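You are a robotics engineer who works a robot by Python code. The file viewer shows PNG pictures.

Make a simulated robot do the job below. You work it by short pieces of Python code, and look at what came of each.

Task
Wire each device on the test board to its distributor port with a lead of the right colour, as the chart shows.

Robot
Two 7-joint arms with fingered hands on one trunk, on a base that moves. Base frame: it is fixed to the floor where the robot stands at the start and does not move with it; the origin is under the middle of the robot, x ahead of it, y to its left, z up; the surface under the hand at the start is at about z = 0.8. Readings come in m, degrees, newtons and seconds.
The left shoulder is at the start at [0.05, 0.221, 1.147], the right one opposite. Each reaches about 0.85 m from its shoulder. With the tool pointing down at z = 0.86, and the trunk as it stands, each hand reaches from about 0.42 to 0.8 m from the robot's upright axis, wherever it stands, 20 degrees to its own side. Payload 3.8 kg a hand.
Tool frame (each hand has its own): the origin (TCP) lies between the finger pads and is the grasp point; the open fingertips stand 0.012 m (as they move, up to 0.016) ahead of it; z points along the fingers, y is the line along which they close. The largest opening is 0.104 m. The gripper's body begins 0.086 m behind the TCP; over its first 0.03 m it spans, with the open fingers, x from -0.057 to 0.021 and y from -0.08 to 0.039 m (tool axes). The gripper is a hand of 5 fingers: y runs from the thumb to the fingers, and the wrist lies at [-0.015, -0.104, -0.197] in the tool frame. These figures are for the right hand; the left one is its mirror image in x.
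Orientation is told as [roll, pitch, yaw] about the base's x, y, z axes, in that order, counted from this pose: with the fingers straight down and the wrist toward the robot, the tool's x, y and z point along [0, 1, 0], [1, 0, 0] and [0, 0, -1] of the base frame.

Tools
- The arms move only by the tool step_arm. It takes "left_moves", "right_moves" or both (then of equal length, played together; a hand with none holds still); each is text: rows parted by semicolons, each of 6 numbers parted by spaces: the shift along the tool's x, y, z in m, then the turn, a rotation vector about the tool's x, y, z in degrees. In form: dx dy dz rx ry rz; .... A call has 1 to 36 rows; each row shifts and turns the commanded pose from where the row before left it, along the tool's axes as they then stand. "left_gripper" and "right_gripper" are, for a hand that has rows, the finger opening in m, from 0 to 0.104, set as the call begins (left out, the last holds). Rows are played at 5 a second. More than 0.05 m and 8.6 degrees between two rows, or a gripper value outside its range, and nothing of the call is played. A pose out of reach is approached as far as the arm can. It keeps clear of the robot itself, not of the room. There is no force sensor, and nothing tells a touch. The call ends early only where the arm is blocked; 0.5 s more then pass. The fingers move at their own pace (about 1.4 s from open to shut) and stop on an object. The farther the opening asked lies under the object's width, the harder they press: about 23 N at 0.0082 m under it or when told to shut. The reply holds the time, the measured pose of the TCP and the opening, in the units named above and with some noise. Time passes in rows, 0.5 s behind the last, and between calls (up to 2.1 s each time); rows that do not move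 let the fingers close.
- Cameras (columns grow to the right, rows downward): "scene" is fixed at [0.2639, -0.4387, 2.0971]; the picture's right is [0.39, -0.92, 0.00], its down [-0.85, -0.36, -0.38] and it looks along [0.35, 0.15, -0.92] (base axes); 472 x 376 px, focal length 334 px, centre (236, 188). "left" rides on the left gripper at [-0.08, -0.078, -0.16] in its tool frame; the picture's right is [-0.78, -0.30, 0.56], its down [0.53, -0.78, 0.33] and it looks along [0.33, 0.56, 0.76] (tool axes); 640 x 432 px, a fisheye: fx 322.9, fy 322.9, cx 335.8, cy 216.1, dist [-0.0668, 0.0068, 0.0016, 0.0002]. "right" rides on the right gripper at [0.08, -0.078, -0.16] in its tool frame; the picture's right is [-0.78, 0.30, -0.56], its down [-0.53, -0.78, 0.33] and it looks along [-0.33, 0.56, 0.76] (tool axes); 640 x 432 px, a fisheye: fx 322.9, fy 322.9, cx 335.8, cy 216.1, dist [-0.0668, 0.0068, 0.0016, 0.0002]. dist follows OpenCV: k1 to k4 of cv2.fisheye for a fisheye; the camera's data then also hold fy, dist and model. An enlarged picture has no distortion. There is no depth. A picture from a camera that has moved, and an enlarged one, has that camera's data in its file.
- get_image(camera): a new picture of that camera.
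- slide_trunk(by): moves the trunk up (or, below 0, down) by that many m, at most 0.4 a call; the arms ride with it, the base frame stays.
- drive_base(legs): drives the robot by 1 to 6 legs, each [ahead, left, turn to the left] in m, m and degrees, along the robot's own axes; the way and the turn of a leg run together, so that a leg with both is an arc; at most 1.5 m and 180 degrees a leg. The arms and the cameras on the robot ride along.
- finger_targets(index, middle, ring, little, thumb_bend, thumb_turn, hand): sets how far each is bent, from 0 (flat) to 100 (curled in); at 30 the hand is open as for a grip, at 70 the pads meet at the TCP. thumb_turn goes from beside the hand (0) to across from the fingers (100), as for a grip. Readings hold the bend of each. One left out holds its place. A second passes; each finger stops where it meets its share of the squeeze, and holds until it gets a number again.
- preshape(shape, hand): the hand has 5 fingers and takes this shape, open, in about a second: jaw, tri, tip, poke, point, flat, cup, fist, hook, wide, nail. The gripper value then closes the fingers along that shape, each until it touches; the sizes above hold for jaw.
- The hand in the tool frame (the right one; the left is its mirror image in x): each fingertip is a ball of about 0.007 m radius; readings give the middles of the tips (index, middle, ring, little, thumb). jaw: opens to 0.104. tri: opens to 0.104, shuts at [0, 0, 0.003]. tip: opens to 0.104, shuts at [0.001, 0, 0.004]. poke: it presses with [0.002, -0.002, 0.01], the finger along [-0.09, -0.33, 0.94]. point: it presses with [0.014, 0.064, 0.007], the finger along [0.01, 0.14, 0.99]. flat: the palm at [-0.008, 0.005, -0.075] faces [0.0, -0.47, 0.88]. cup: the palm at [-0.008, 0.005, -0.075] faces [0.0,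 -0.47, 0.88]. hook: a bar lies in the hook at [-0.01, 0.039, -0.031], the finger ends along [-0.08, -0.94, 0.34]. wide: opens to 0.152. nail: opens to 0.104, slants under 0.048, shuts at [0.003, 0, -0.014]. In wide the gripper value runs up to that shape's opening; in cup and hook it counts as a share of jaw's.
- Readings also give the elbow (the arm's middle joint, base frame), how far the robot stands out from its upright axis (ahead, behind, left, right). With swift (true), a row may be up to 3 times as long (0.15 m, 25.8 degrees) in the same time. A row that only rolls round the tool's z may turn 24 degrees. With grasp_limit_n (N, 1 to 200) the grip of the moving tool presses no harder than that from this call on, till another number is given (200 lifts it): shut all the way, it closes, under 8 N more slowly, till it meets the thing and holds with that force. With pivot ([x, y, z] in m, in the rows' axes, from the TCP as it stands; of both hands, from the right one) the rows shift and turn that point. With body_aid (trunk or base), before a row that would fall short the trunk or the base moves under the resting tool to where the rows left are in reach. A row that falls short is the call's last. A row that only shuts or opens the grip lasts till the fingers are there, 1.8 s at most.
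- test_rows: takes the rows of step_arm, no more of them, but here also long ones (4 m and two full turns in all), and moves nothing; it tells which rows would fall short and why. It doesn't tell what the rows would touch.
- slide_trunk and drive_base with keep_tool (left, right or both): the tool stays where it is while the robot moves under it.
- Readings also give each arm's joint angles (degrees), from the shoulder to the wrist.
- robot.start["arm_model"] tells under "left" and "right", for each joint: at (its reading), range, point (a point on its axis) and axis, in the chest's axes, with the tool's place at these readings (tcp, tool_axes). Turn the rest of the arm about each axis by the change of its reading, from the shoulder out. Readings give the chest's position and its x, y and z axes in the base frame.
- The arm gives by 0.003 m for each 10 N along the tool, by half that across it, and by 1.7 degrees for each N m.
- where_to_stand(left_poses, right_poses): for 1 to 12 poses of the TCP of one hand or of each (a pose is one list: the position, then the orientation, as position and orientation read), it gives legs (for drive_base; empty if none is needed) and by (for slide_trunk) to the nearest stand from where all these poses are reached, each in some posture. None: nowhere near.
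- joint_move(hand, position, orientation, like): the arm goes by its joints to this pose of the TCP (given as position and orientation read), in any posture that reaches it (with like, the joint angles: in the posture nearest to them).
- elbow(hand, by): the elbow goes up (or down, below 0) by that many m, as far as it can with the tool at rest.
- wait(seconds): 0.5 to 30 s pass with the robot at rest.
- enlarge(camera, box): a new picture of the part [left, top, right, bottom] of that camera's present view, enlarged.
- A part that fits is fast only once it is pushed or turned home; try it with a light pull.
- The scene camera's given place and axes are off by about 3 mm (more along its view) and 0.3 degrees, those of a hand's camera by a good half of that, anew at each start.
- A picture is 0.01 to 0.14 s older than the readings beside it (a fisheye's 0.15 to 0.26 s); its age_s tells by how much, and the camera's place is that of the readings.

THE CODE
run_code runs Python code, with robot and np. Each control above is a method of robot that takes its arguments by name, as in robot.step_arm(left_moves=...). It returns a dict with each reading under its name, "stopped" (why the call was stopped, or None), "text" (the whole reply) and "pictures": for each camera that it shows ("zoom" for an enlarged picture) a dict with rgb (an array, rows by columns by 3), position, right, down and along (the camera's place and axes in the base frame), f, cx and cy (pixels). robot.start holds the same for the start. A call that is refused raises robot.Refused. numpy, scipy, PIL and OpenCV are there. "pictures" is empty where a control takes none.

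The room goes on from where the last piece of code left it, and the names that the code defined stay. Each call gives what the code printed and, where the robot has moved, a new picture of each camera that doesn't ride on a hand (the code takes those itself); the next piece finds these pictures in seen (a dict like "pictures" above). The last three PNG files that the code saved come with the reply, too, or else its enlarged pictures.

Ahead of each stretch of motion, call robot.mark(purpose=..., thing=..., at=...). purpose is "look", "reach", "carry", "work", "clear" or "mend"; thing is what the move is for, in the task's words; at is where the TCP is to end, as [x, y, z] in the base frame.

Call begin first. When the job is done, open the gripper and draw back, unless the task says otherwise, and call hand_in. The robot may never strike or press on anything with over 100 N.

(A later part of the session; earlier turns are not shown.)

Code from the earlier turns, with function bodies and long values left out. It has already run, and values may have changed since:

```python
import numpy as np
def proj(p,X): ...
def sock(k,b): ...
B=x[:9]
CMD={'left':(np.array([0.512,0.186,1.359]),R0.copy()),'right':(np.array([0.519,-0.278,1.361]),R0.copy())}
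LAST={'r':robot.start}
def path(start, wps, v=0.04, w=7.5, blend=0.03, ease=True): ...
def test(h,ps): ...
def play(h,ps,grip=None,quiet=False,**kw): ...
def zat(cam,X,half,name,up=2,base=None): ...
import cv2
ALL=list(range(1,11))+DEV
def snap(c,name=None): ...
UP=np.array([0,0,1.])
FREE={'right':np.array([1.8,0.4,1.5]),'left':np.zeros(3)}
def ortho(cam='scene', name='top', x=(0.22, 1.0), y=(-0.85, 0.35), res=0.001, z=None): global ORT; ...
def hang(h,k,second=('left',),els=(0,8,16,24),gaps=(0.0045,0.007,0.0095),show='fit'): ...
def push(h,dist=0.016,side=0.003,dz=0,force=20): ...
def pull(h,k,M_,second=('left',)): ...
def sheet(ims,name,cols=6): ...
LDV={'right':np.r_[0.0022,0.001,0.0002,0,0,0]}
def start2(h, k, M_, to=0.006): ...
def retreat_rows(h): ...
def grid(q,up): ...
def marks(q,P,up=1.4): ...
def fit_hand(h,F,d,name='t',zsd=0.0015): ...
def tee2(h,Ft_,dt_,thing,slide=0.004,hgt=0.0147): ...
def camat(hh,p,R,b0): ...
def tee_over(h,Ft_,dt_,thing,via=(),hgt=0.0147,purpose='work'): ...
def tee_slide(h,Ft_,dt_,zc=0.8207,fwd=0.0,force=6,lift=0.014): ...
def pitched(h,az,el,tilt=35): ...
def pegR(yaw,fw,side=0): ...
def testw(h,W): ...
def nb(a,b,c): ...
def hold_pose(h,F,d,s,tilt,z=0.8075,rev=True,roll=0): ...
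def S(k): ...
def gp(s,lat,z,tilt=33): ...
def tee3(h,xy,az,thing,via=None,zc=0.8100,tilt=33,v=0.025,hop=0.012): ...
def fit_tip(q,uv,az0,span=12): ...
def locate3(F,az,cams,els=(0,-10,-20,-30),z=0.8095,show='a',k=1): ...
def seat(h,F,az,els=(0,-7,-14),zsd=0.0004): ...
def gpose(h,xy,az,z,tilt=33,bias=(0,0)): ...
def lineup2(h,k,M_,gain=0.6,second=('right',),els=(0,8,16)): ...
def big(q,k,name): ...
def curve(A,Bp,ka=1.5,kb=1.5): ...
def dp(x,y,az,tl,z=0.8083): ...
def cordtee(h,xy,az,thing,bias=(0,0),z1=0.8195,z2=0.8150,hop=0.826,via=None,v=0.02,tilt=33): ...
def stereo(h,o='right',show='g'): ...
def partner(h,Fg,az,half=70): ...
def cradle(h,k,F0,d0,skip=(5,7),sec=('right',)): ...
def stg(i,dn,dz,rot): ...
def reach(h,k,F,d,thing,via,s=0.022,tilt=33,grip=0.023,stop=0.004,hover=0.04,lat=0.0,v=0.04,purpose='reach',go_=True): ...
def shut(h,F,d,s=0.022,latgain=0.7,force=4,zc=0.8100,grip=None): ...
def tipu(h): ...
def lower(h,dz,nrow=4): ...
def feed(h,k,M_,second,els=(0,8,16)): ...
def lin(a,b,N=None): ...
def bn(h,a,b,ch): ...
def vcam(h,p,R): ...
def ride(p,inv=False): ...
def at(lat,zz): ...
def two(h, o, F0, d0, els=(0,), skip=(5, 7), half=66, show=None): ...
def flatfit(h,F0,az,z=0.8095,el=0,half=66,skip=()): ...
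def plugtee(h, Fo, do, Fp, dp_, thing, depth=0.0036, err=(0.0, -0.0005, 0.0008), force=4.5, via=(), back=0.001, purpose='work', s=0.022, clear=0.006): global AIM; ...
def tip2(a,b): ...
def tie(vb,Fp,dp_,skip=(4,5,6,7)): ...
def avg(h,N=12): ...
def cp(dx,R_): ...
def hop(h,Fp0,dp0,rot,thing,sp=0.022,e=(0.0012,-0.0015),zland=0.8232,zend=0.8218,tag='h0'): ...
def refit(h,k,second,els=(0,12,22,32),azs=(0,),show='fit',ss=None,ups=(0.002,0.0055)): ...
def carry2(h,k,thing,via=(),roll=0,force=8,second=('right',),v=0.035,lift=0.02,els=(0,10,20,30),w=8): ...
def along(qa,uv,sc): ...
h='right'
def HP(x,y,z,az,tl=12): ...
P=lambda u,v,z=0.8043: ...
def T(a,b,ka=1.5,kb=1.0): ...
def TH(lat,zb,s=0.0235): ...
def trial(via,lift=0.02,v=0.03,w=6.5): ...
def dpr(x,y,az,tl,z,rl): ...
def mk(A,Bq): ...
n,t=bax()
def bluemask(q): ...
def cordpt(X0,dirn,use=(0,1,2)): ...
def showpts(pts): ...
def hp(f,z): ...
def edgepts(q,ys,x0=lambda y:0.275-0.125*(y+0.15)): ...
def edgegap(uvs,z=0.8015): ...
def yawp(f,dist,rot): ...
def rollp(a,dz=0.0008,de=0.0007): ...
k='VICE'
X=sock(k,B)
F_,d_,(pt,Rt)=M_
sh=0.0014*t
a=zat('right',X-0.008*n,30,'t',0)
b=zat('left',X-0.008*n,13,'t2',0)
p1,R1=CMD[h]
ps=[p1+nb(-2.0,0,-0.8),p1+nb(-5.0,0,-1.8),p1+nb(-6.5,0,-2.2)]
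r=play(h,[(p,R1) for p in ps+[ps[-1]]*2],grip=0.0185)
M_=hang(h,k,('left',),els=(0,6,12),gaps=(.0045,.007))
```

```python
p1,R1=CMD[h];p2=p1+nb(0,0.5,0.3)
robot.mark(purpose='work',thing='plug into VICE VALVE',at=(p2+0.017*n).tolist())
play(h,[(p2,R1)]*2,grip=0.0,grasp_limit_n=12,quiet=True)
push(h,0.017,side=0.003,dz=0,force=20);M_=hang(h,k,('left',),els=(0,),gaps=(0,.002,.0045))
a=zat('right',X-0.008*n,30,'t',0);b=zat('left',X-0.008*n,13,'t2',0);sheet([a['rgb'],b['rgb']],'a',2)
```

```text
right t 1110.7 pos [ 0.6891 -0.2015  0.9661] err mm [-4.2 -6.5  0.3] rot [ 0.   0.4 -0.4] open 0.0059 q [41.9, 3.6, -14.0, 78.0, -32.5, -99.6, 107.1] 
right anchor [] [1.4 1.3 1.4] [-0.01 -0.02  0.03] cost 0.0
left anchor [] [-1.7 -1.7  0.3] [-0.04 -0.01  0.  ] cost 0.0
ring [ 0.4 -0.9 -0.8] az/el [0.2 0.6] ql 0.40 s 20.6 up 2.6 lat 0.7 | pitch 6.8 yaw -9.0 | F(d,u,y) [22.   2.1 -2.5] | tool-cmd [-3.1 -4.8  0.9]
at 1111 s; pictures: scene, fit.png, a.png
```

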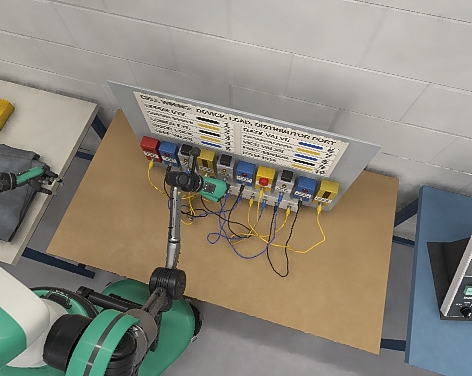

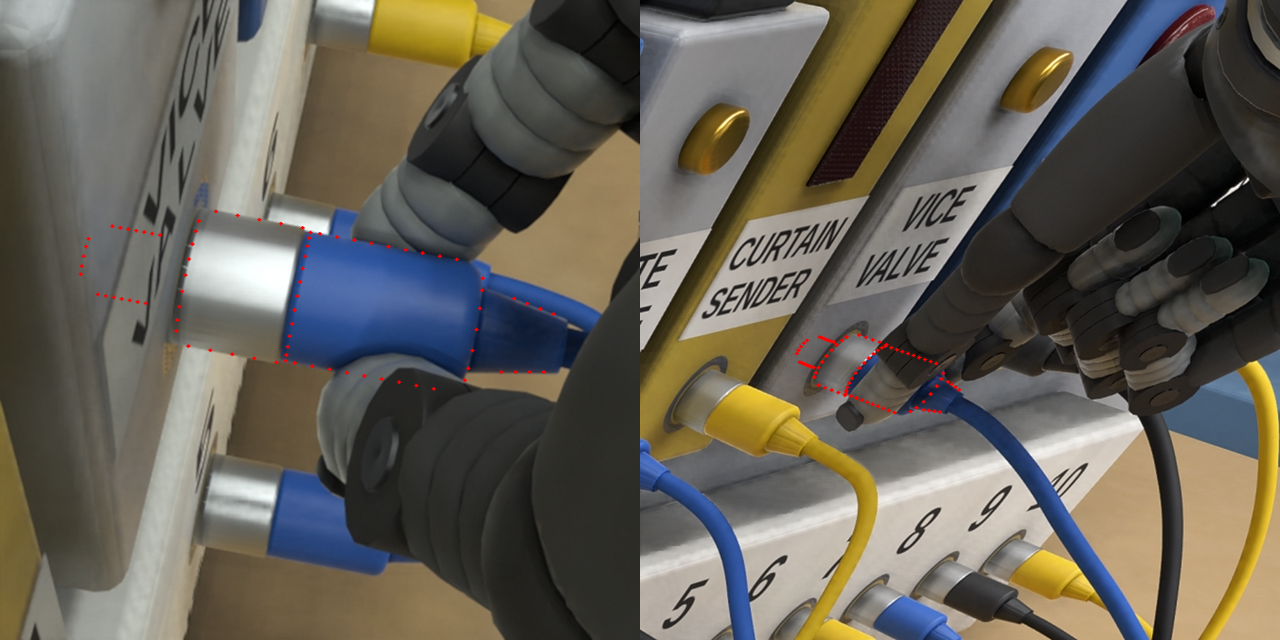

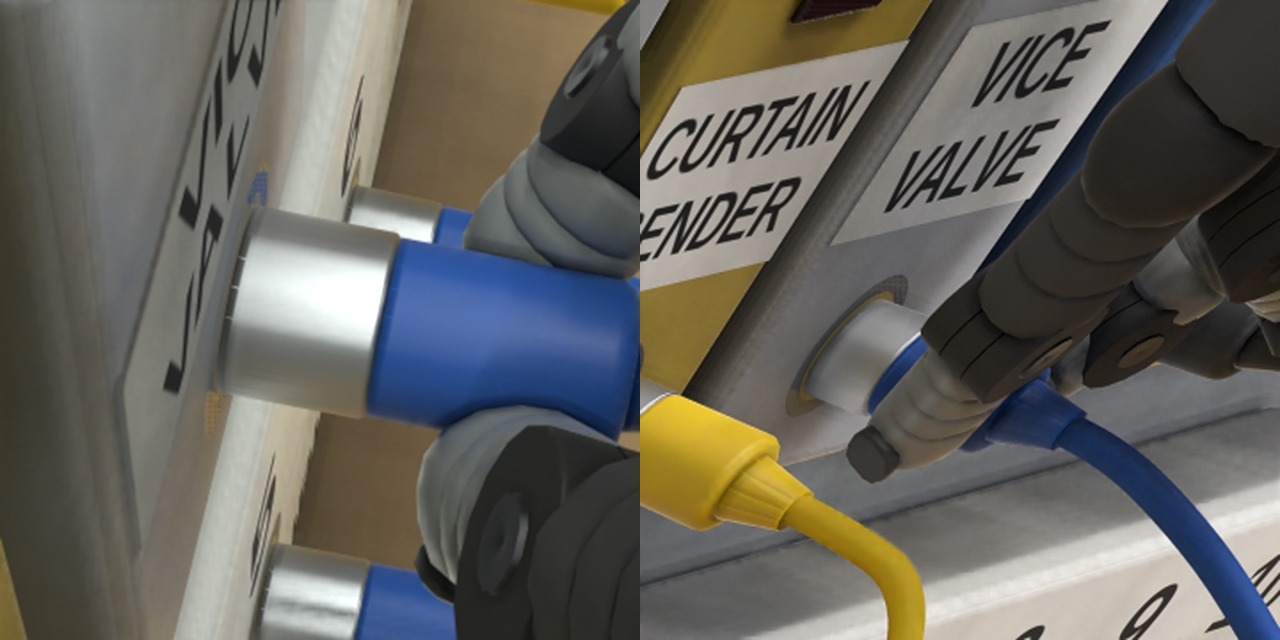

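```python
FREE[h]=np.array([3.8,-2.0,0.9])
M2=pull(h,k,M_,('left',))
```

```text
right t 1111.8 pos [ 0.6857 -0.2012  0.9661] err mm [ 3.5 -2.1  0.3] rot [-0.1 -0.   0.1] open 0.0065 q [40.3, 4.0, -13.8, 80.8, -32.4, -99.9, 106.5] 
right anchor [] [1.4 1.3 1.4] [-0.01 -0.02  0.03] cost 0.0
left anchor [] [-1.7 -1.7  0.3] [-0.04 -0.01  0.  ] cost 0.0
ring [ 0.8 -0.7  0. ] az/el [-1.4 -0.2] ql 0.30 s 23.9 up 2.6 lat 0.1 | pitch 5.7 yaw -6.9 | F(d,u,y) [25.4  2.1 -2.8] | tool-cmd [ 5.3 -1.8  2. ]
HOLDS
at 1112 s; pictures: scene, a.png
```

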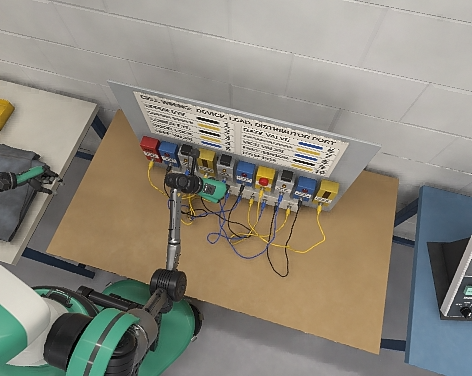

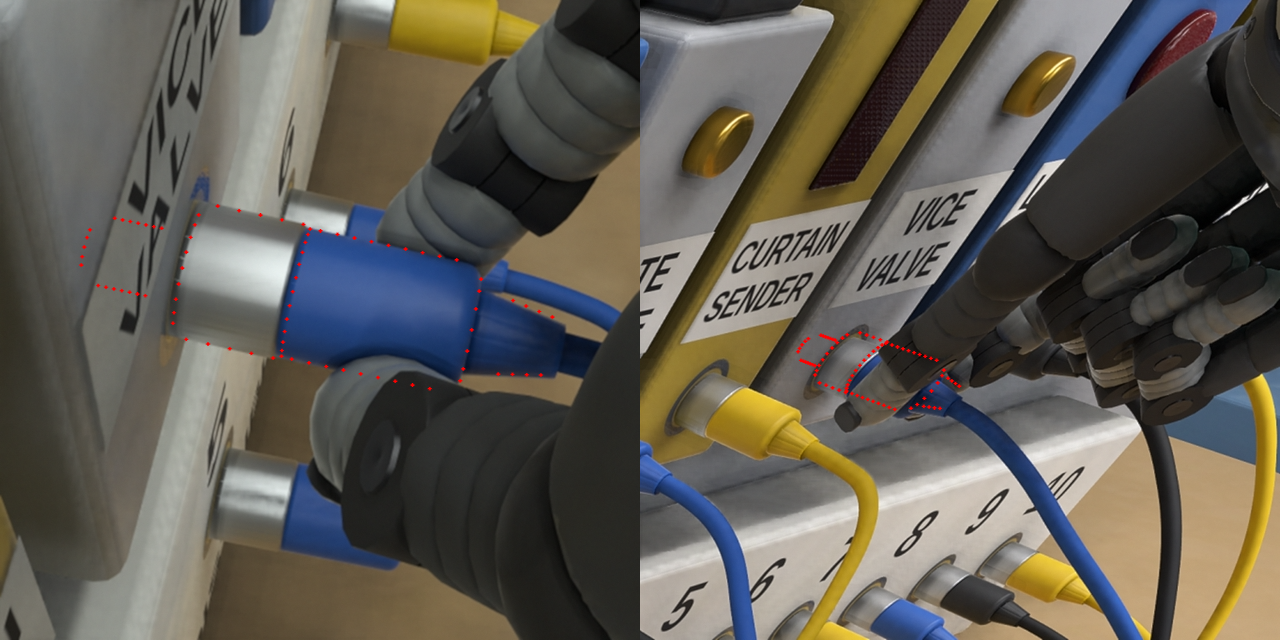

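```python
pre,wp=retreat_rows(h);pre=[(p+0.002*n,R) for p,R in pre]
ps=path(pre[-1],[wp,HP(0.56,-0.26,1.02,35,28),HP(0.46,-0.33,1.01,68,22)],v=0.04,blend=0.02);ps+=[ps[-1]]*2
tx=test(h,pre+ps)['text'];print(len(ps),tx[:200])
if tx.startswith('every'):
    robot.mark(purpose='clear',thing='plug in VICE VALVE',at=ps[-1][0].tolist())
    play(h,pre+ps[:3],grip=0.025,quiet=True);play(h,ps[3:],grip=0.07)
    big(snap('right')[0],2,'a');ortho('scene','top',x=(0.4,0.85),y=(-0.72,0.25),res=0.0006)
```

```text
13 every row is in reach
right fingertips at the last pose, as now bent (base frame): [[0.472, -0.333, 1.005], [0.447, -0.358, 1.061], [0.438, -0.375, 1.061], [0.434, -0.387, 1.061], [0.45, -0.325, 1.007
right t 1115.4 pos [ 0.4619 -0.3316  1.0081] err mm [ 1.9 -1.6 -1.9] rot [ 0.2 -0.2 -0.2] open 0.0718 q [-7.3, 26.2, 37.4, 133.1, 43.5, -91.0, 29.3]
at 1115 s; pictures: scene, a.png, top.png
```

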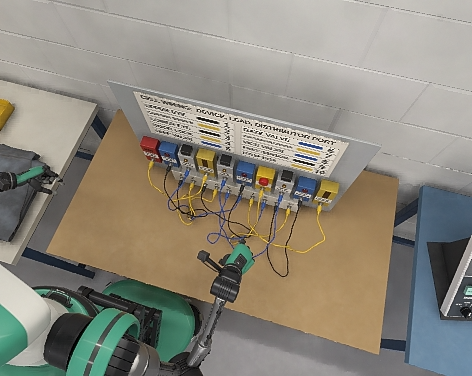

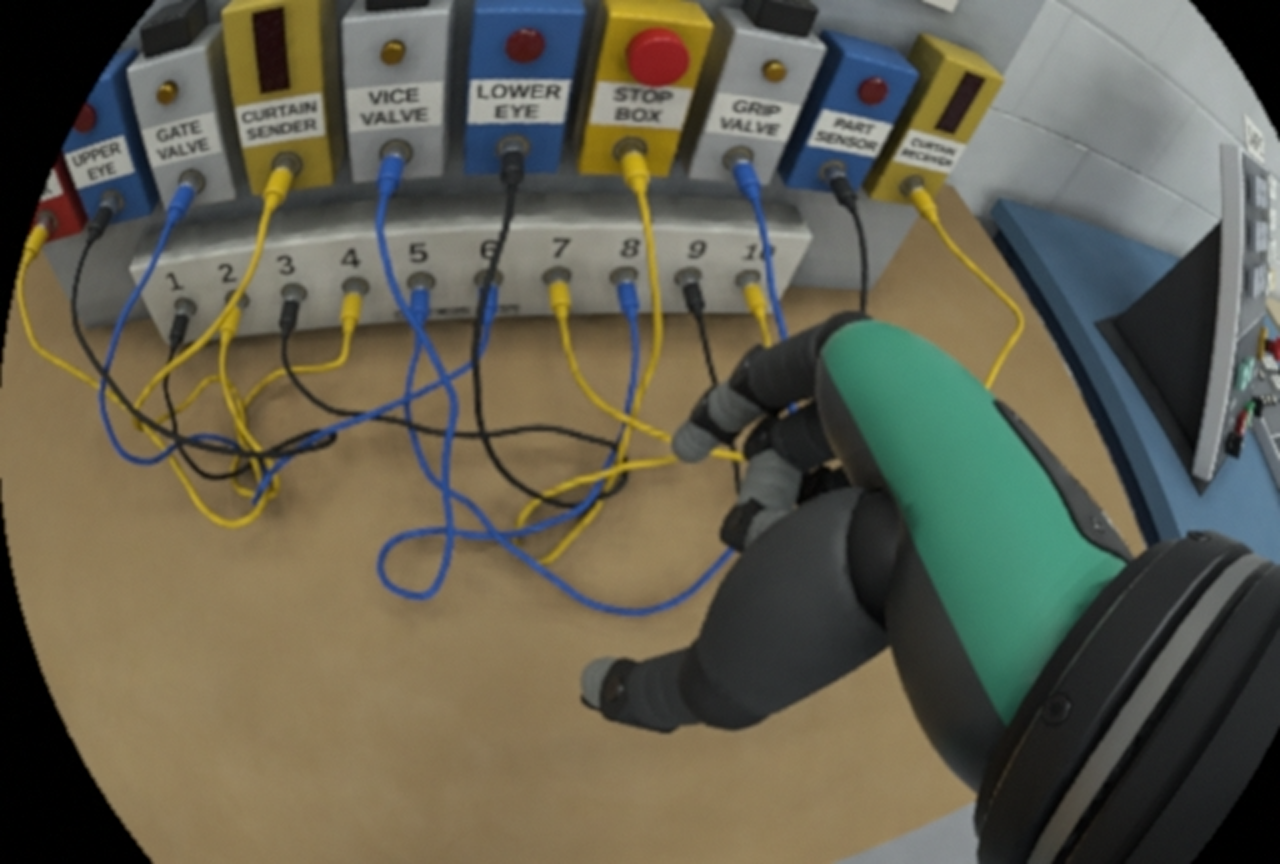

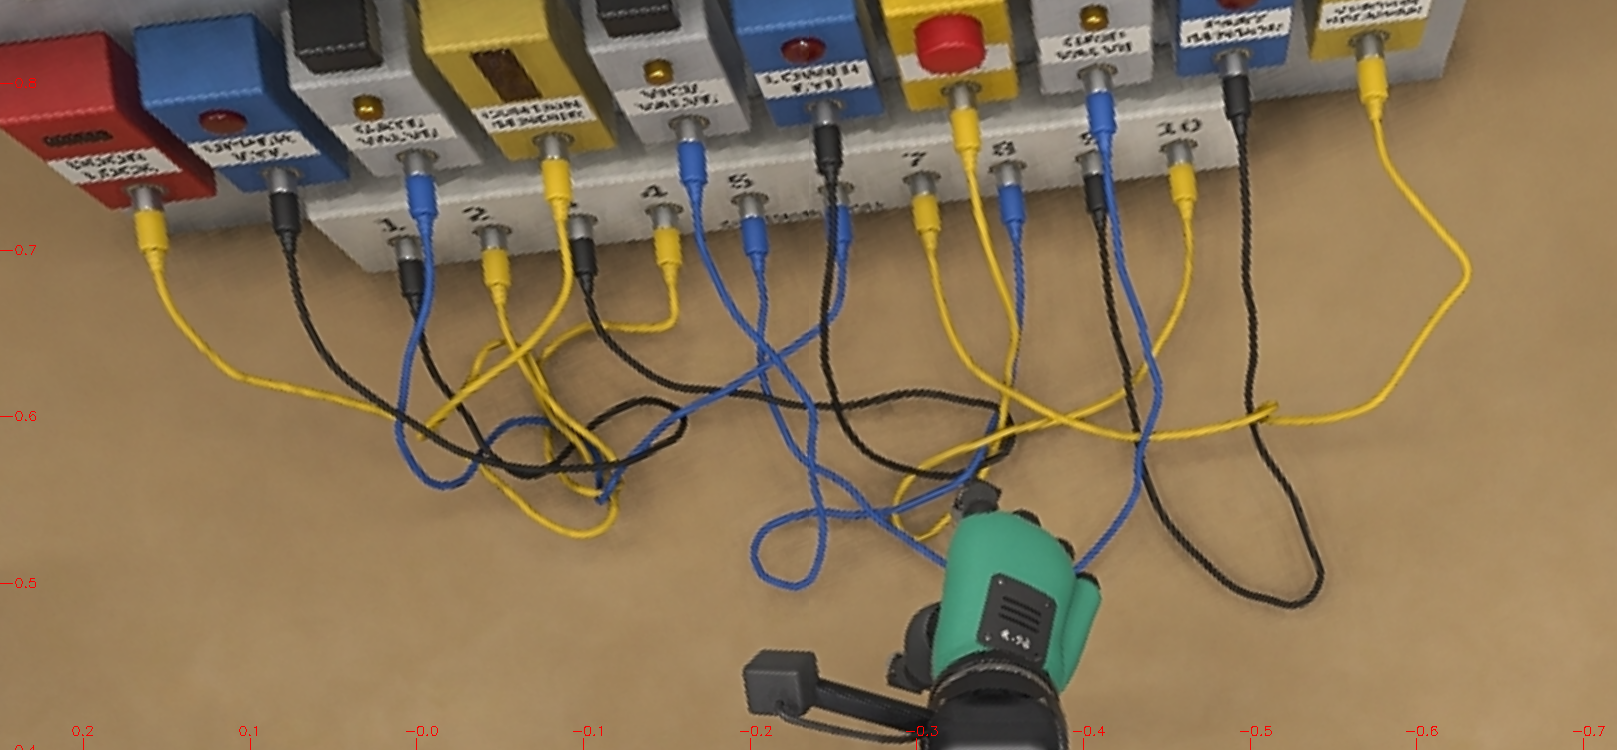

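```python
def tile(cam,k_,half,base):
    X=sock(k_,B)-0.008*n;im=zat(cam,X,half,'t',0,base)['rgb'];H_,W_=im.shape[:2];m=min(H_,W_);im=cv2.resize(im[(H_-m)//2:(H_+m)//2,(W_-m)//2:(W_+m)//2],(340,340),interpolation=cv2.INTER_AREA).copy()
    cv2.putText(im,str(k_),(6,24),0,0.8,(255,0,255),2);return im
base=snap('scene')[0];sheet([tile('scene',k_,6,base) for k_ in ALL],'a',5)
base=snap('left')[0];ims=[]
for k_ in ALL:
    X=sock(k_,B);hf=max(7,np.abs(proj(base,X+0.024*UP)-proj(base,X)).max());ims.append(tile('left',k_,hf,base))
sheet(ims,'b',5)
big(zat('scene',[0.76,-0.23,1.22],125,'t',0),3,'g')
```

```text
at 1115 s; pictures: a.png, b.png, g.png
```

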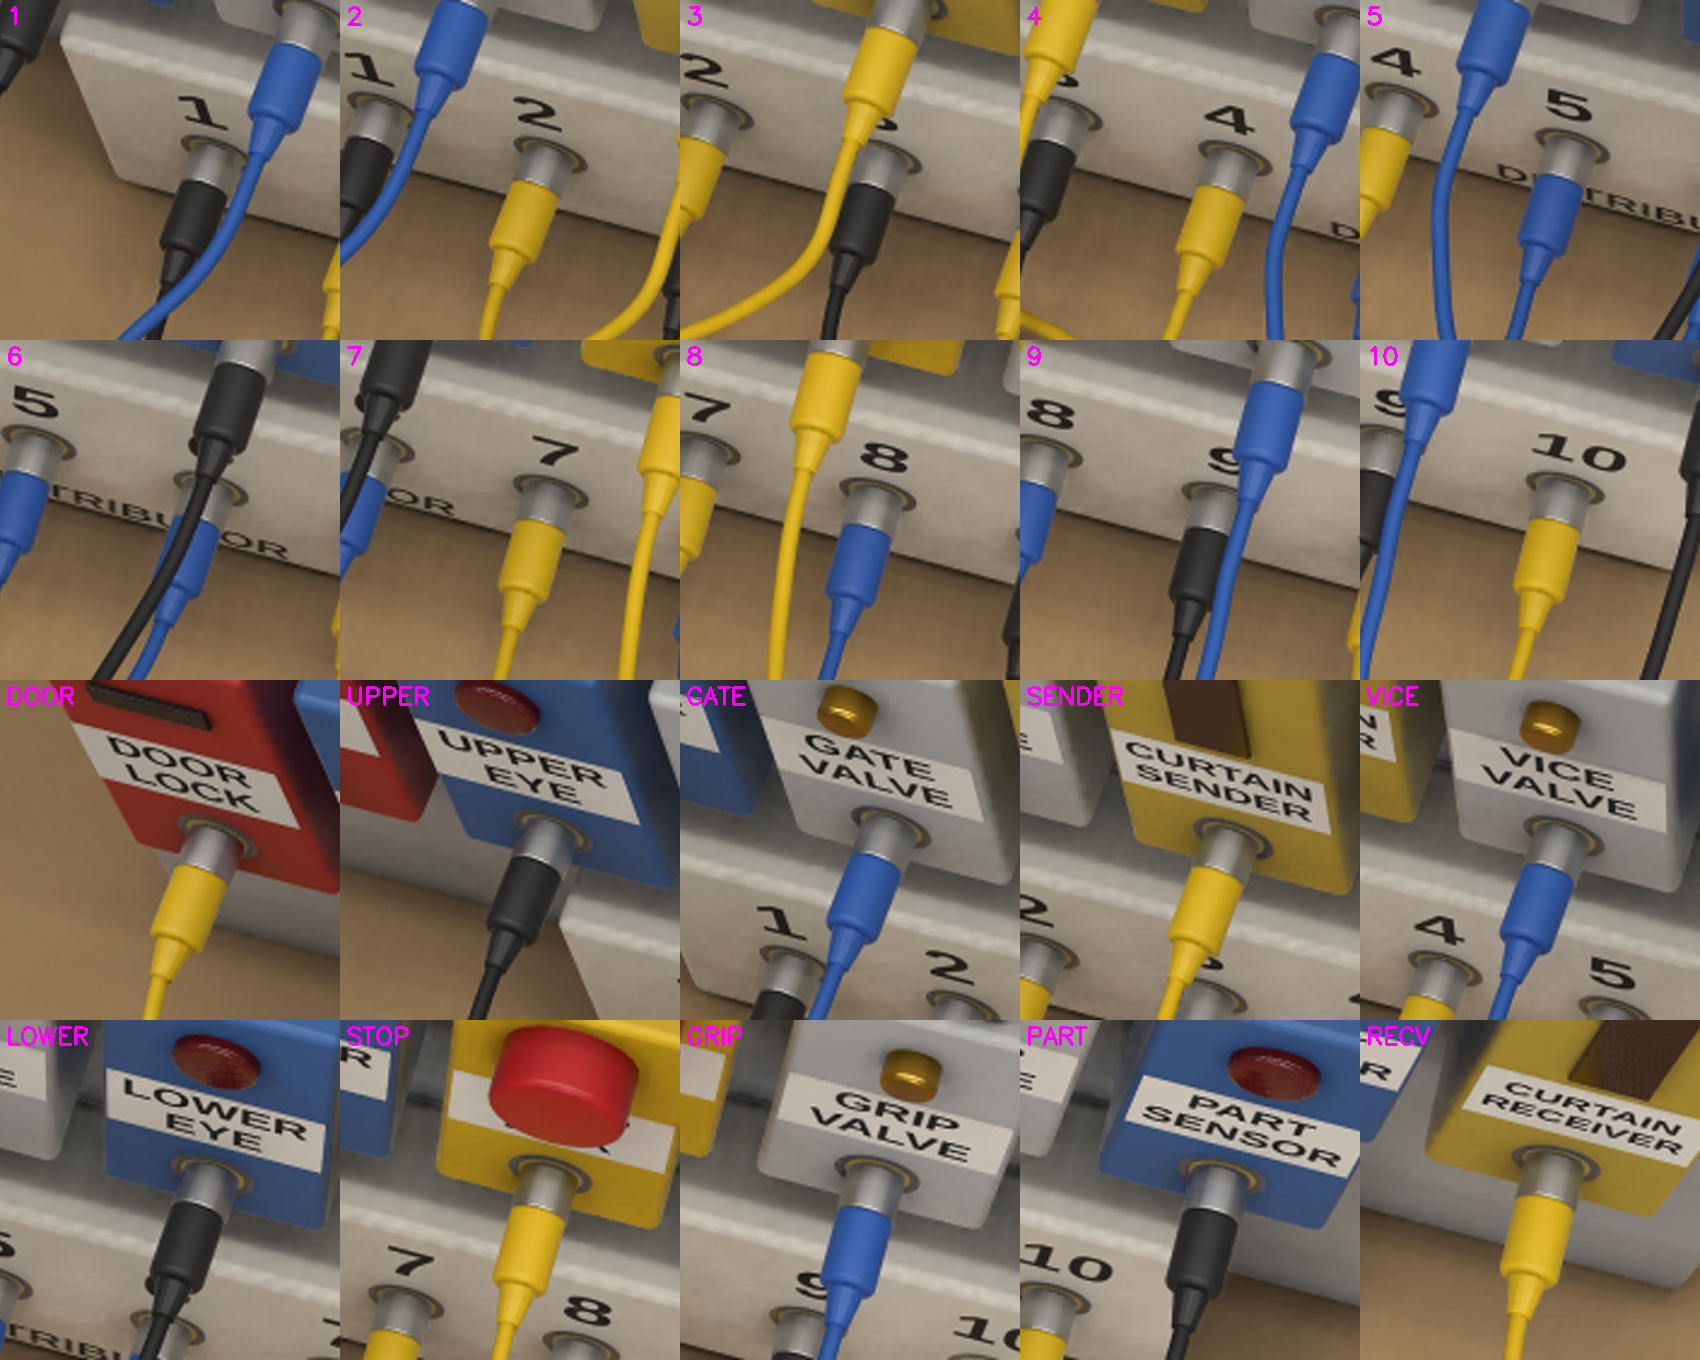

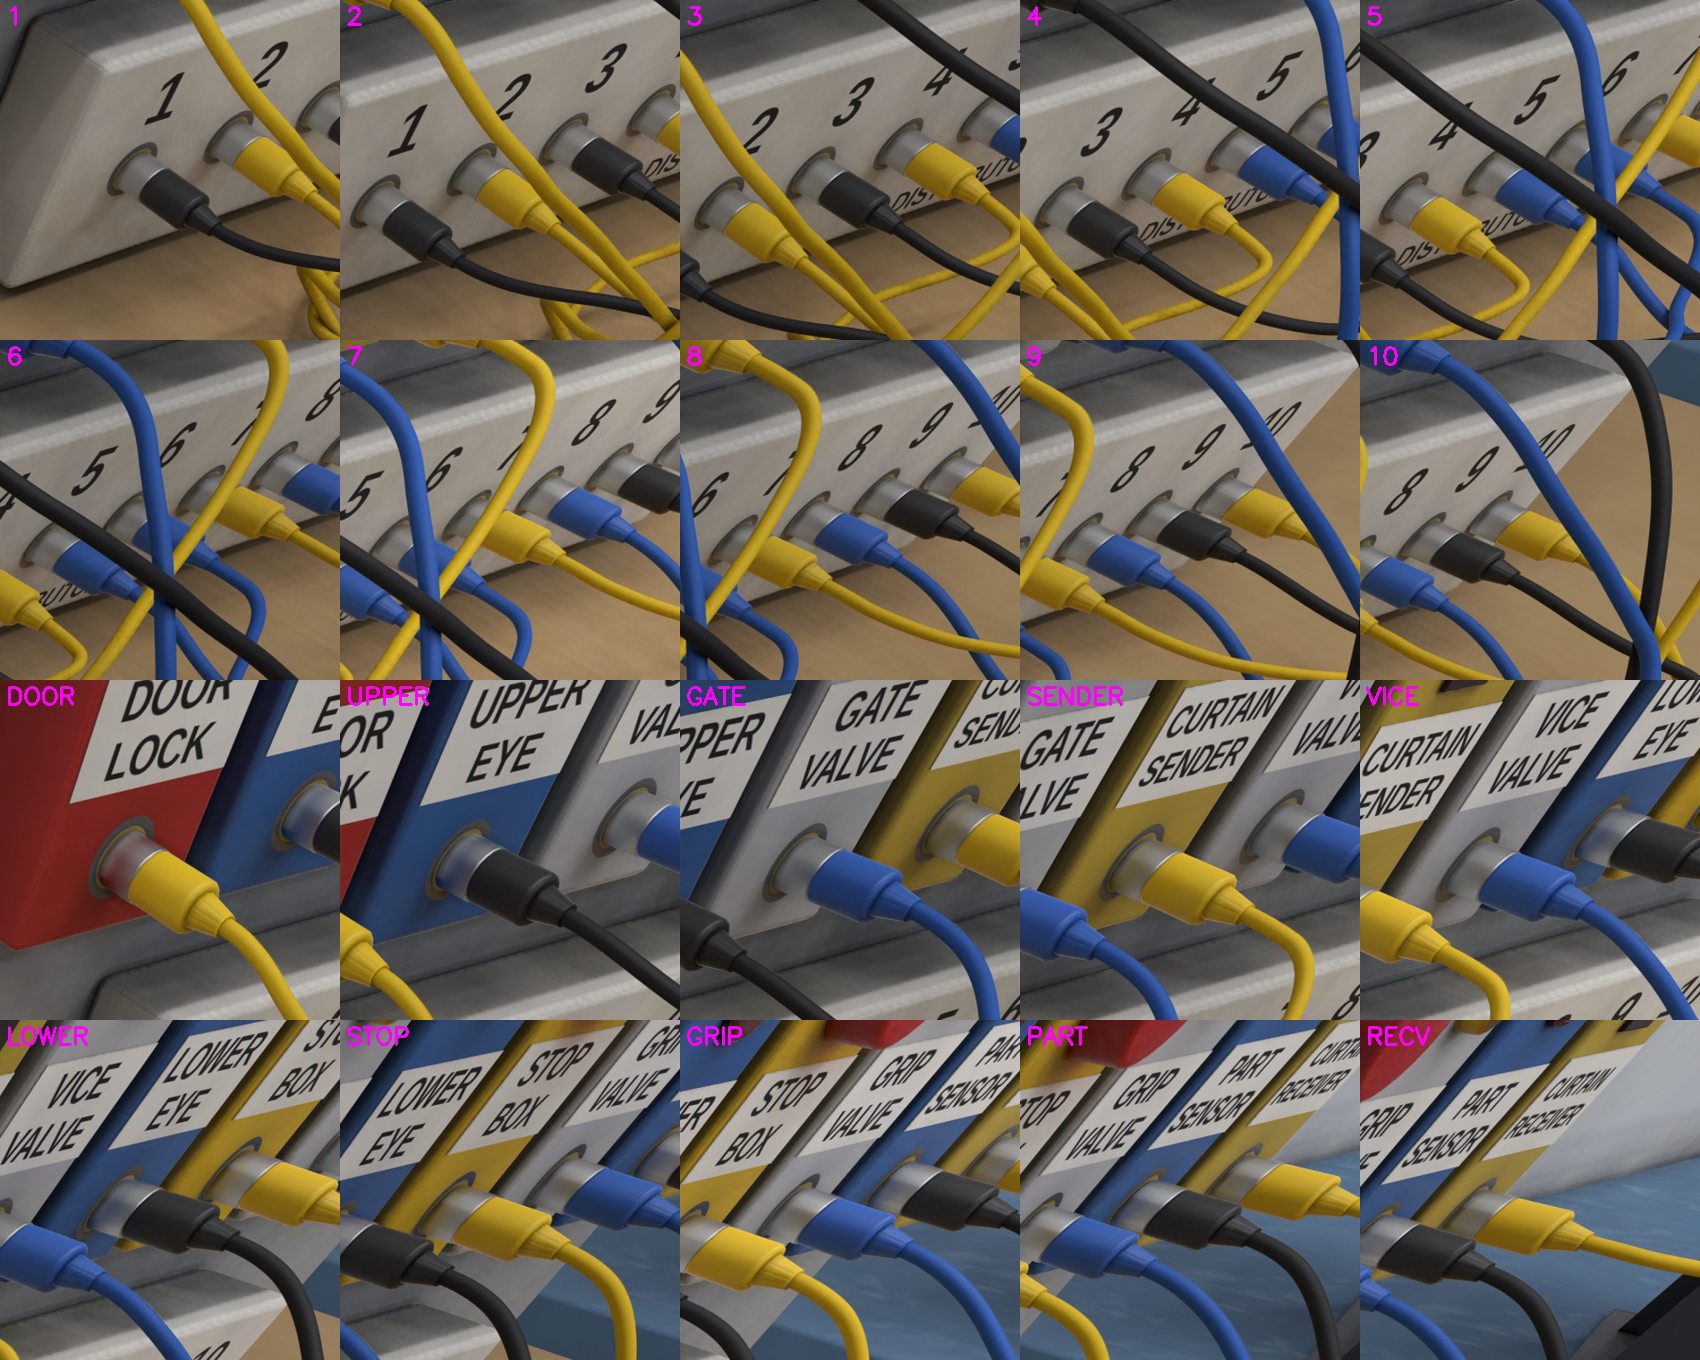

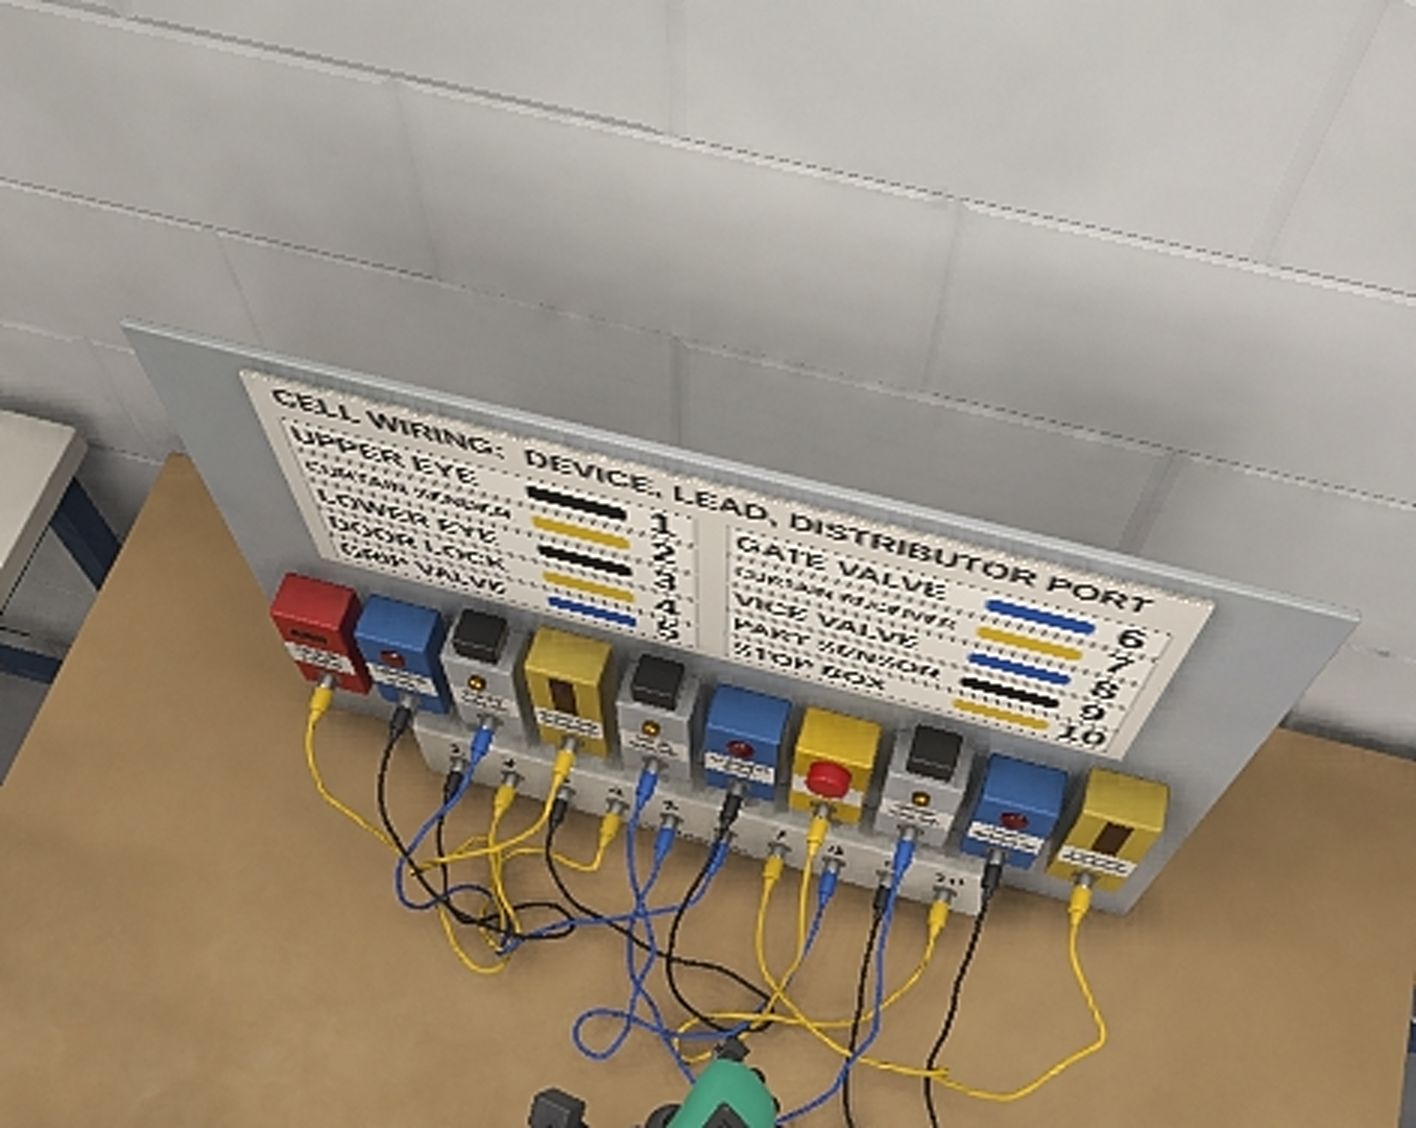

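```python
big(zat('scene',[0.585,-0.07,0.84],24,'t',0),3,'a');big(zat('right',[0.585,-0.075,0.84],62,'t',0),2,'b');big(zat('left',[0.585,-0.07,0.85],42,'t',0),2,'g')
print(LAST['r']['right_opening'],LAST['r']['left_opening'],LAST['r']['left_position'])
```

```text
0.0718 0.0204 [0.4364, 0.3609, 0.9561]
at 1115 s; pictures: a.png, b.png, g.png
```

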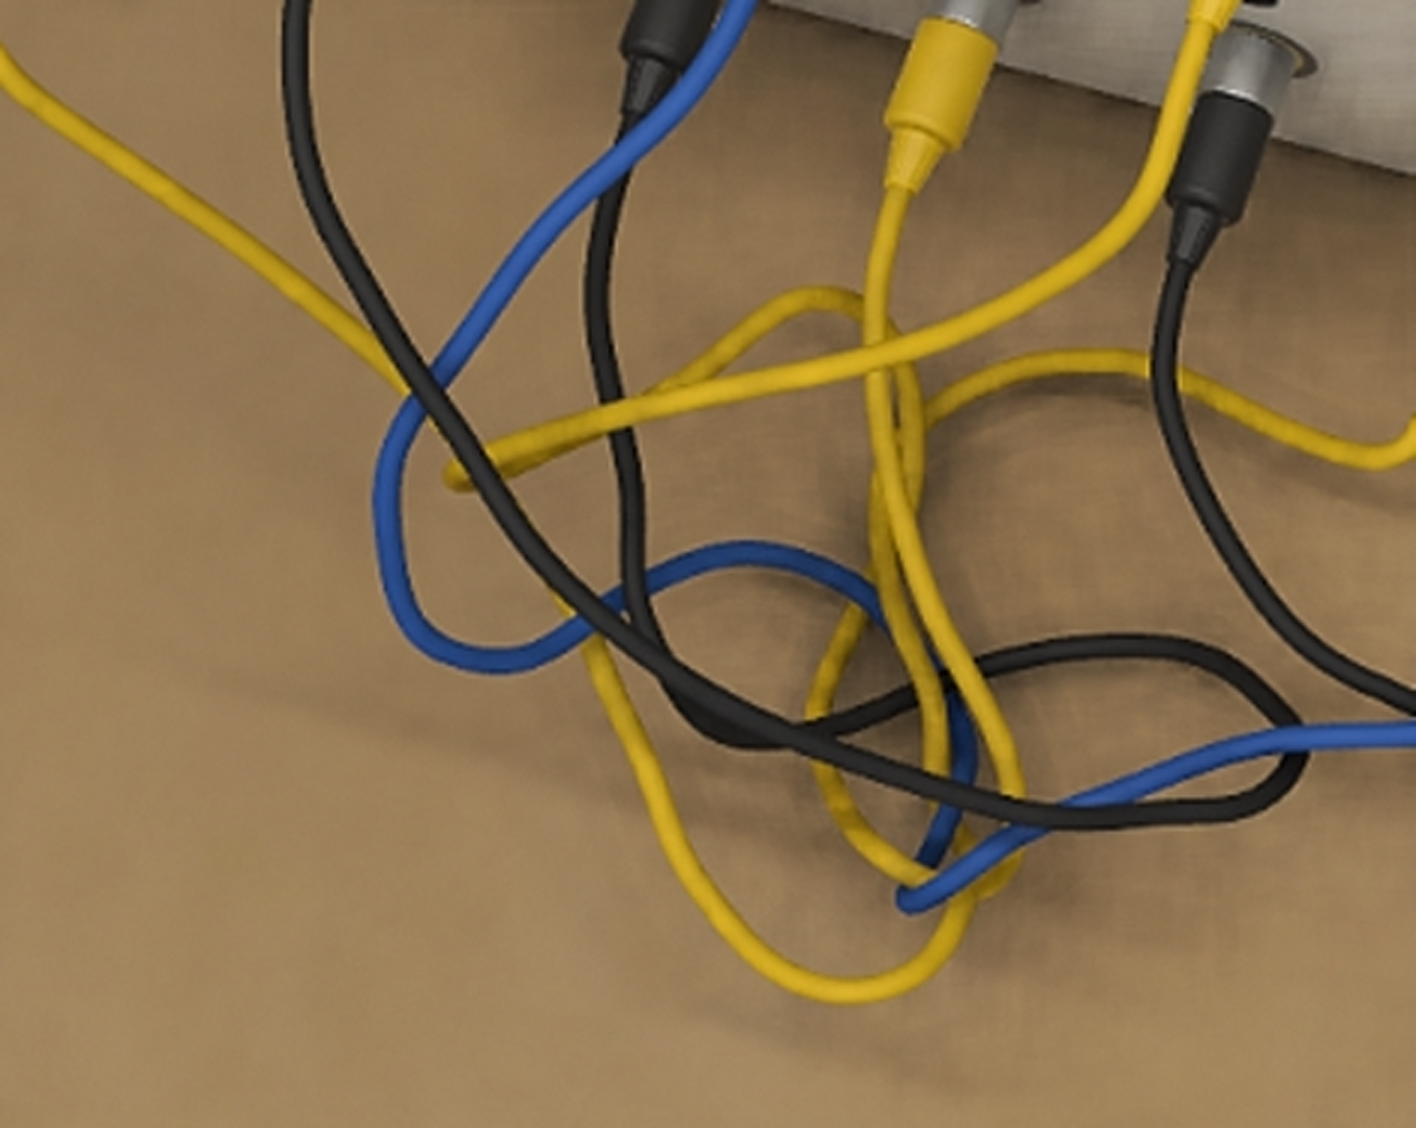

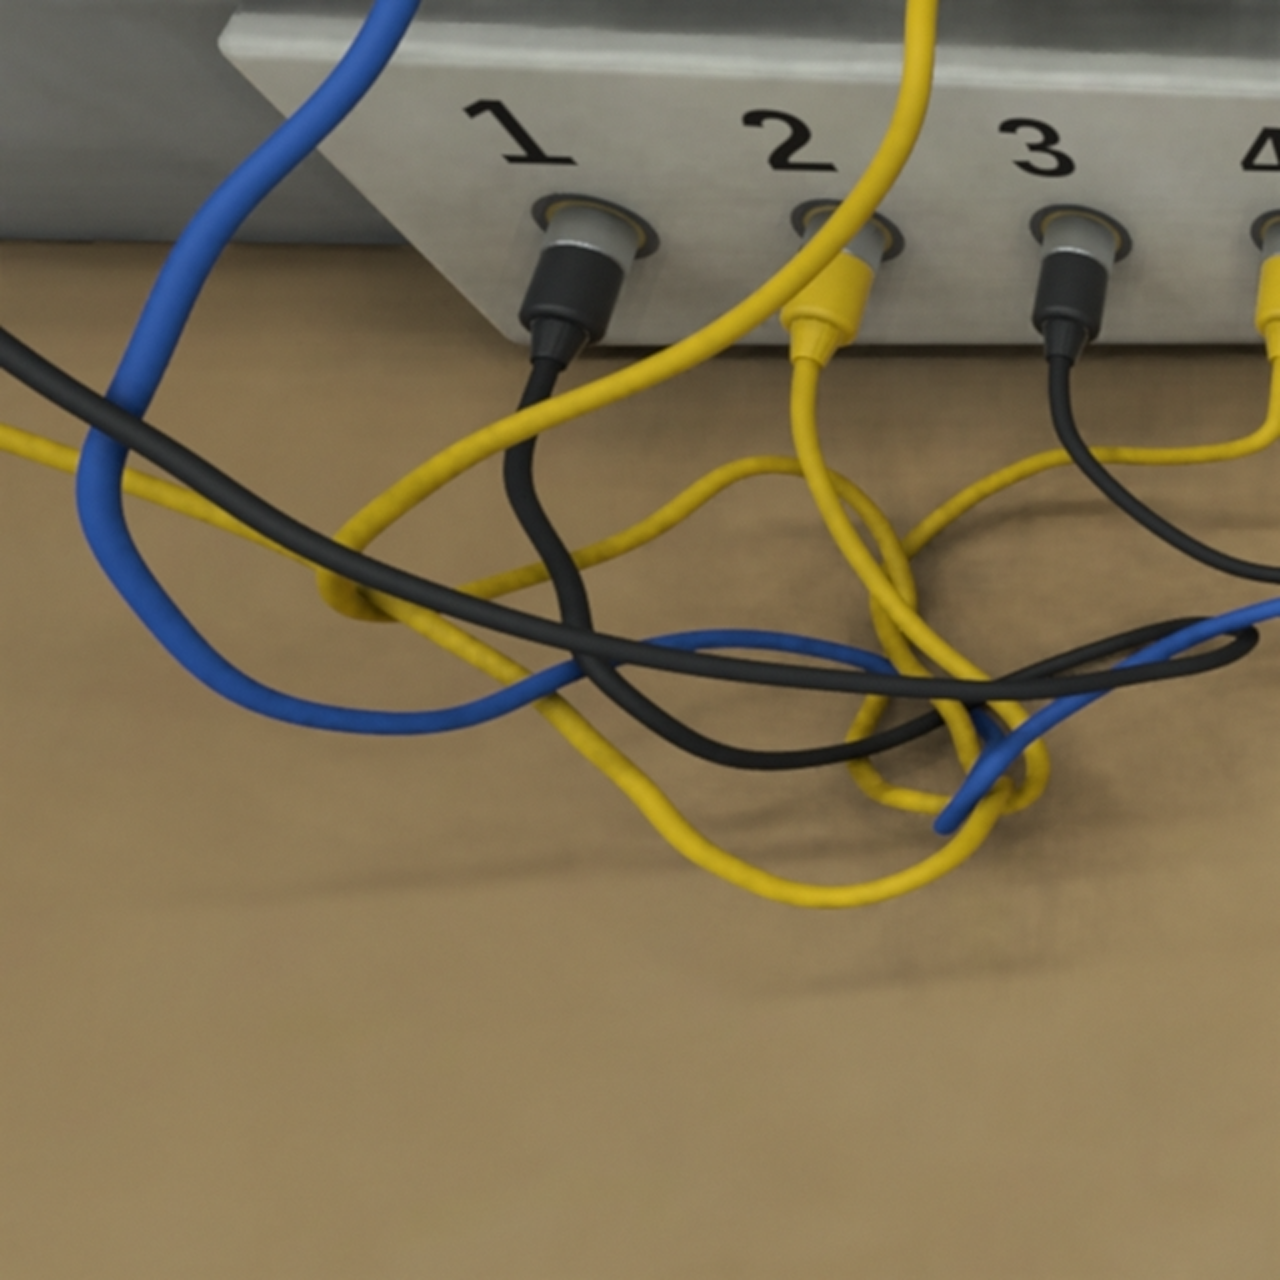

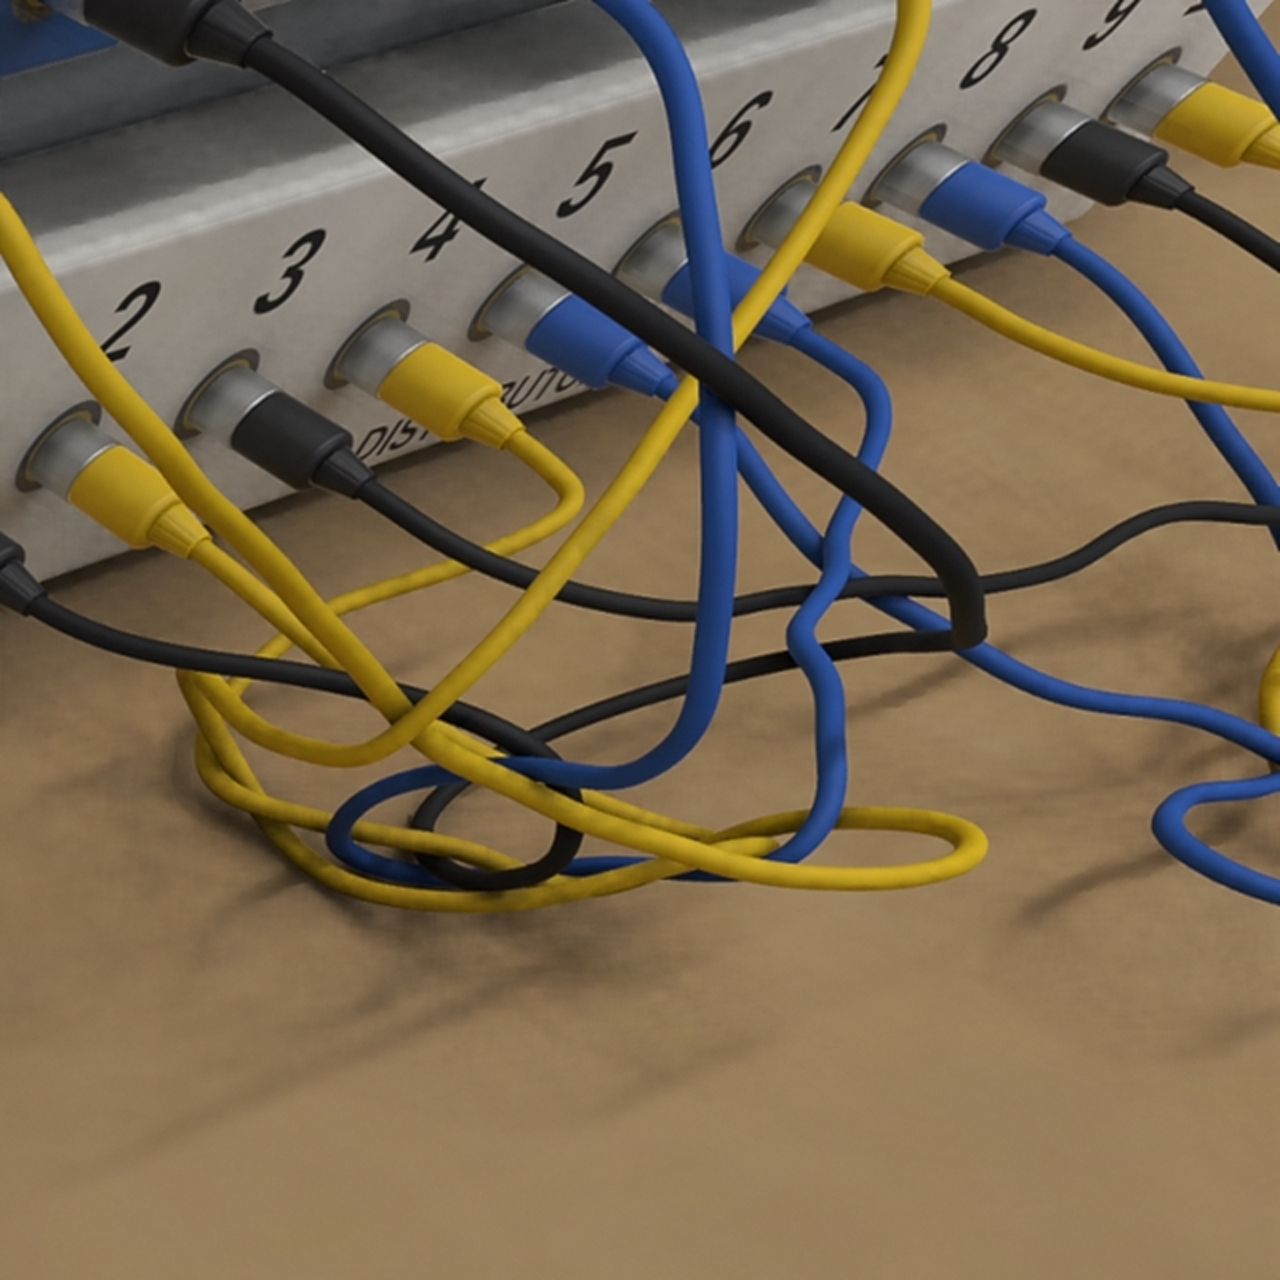

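```python
robot.mark(purpose='clear',thing='left hand opened',at=[0.437,0.361,0.956])
r=robot.step_arm(left_moves='0 0 0 0 0 0',left_gripper=0.07);print(r['left_opening'],r['right_opening'],r['stopped'])
big(zat('scene',[0.66,-0.24,0.9],110,'t',0),3,'a')
```

```text
0.0713 0.0718 None
at 1117 s; pictures: scene, a.png
```

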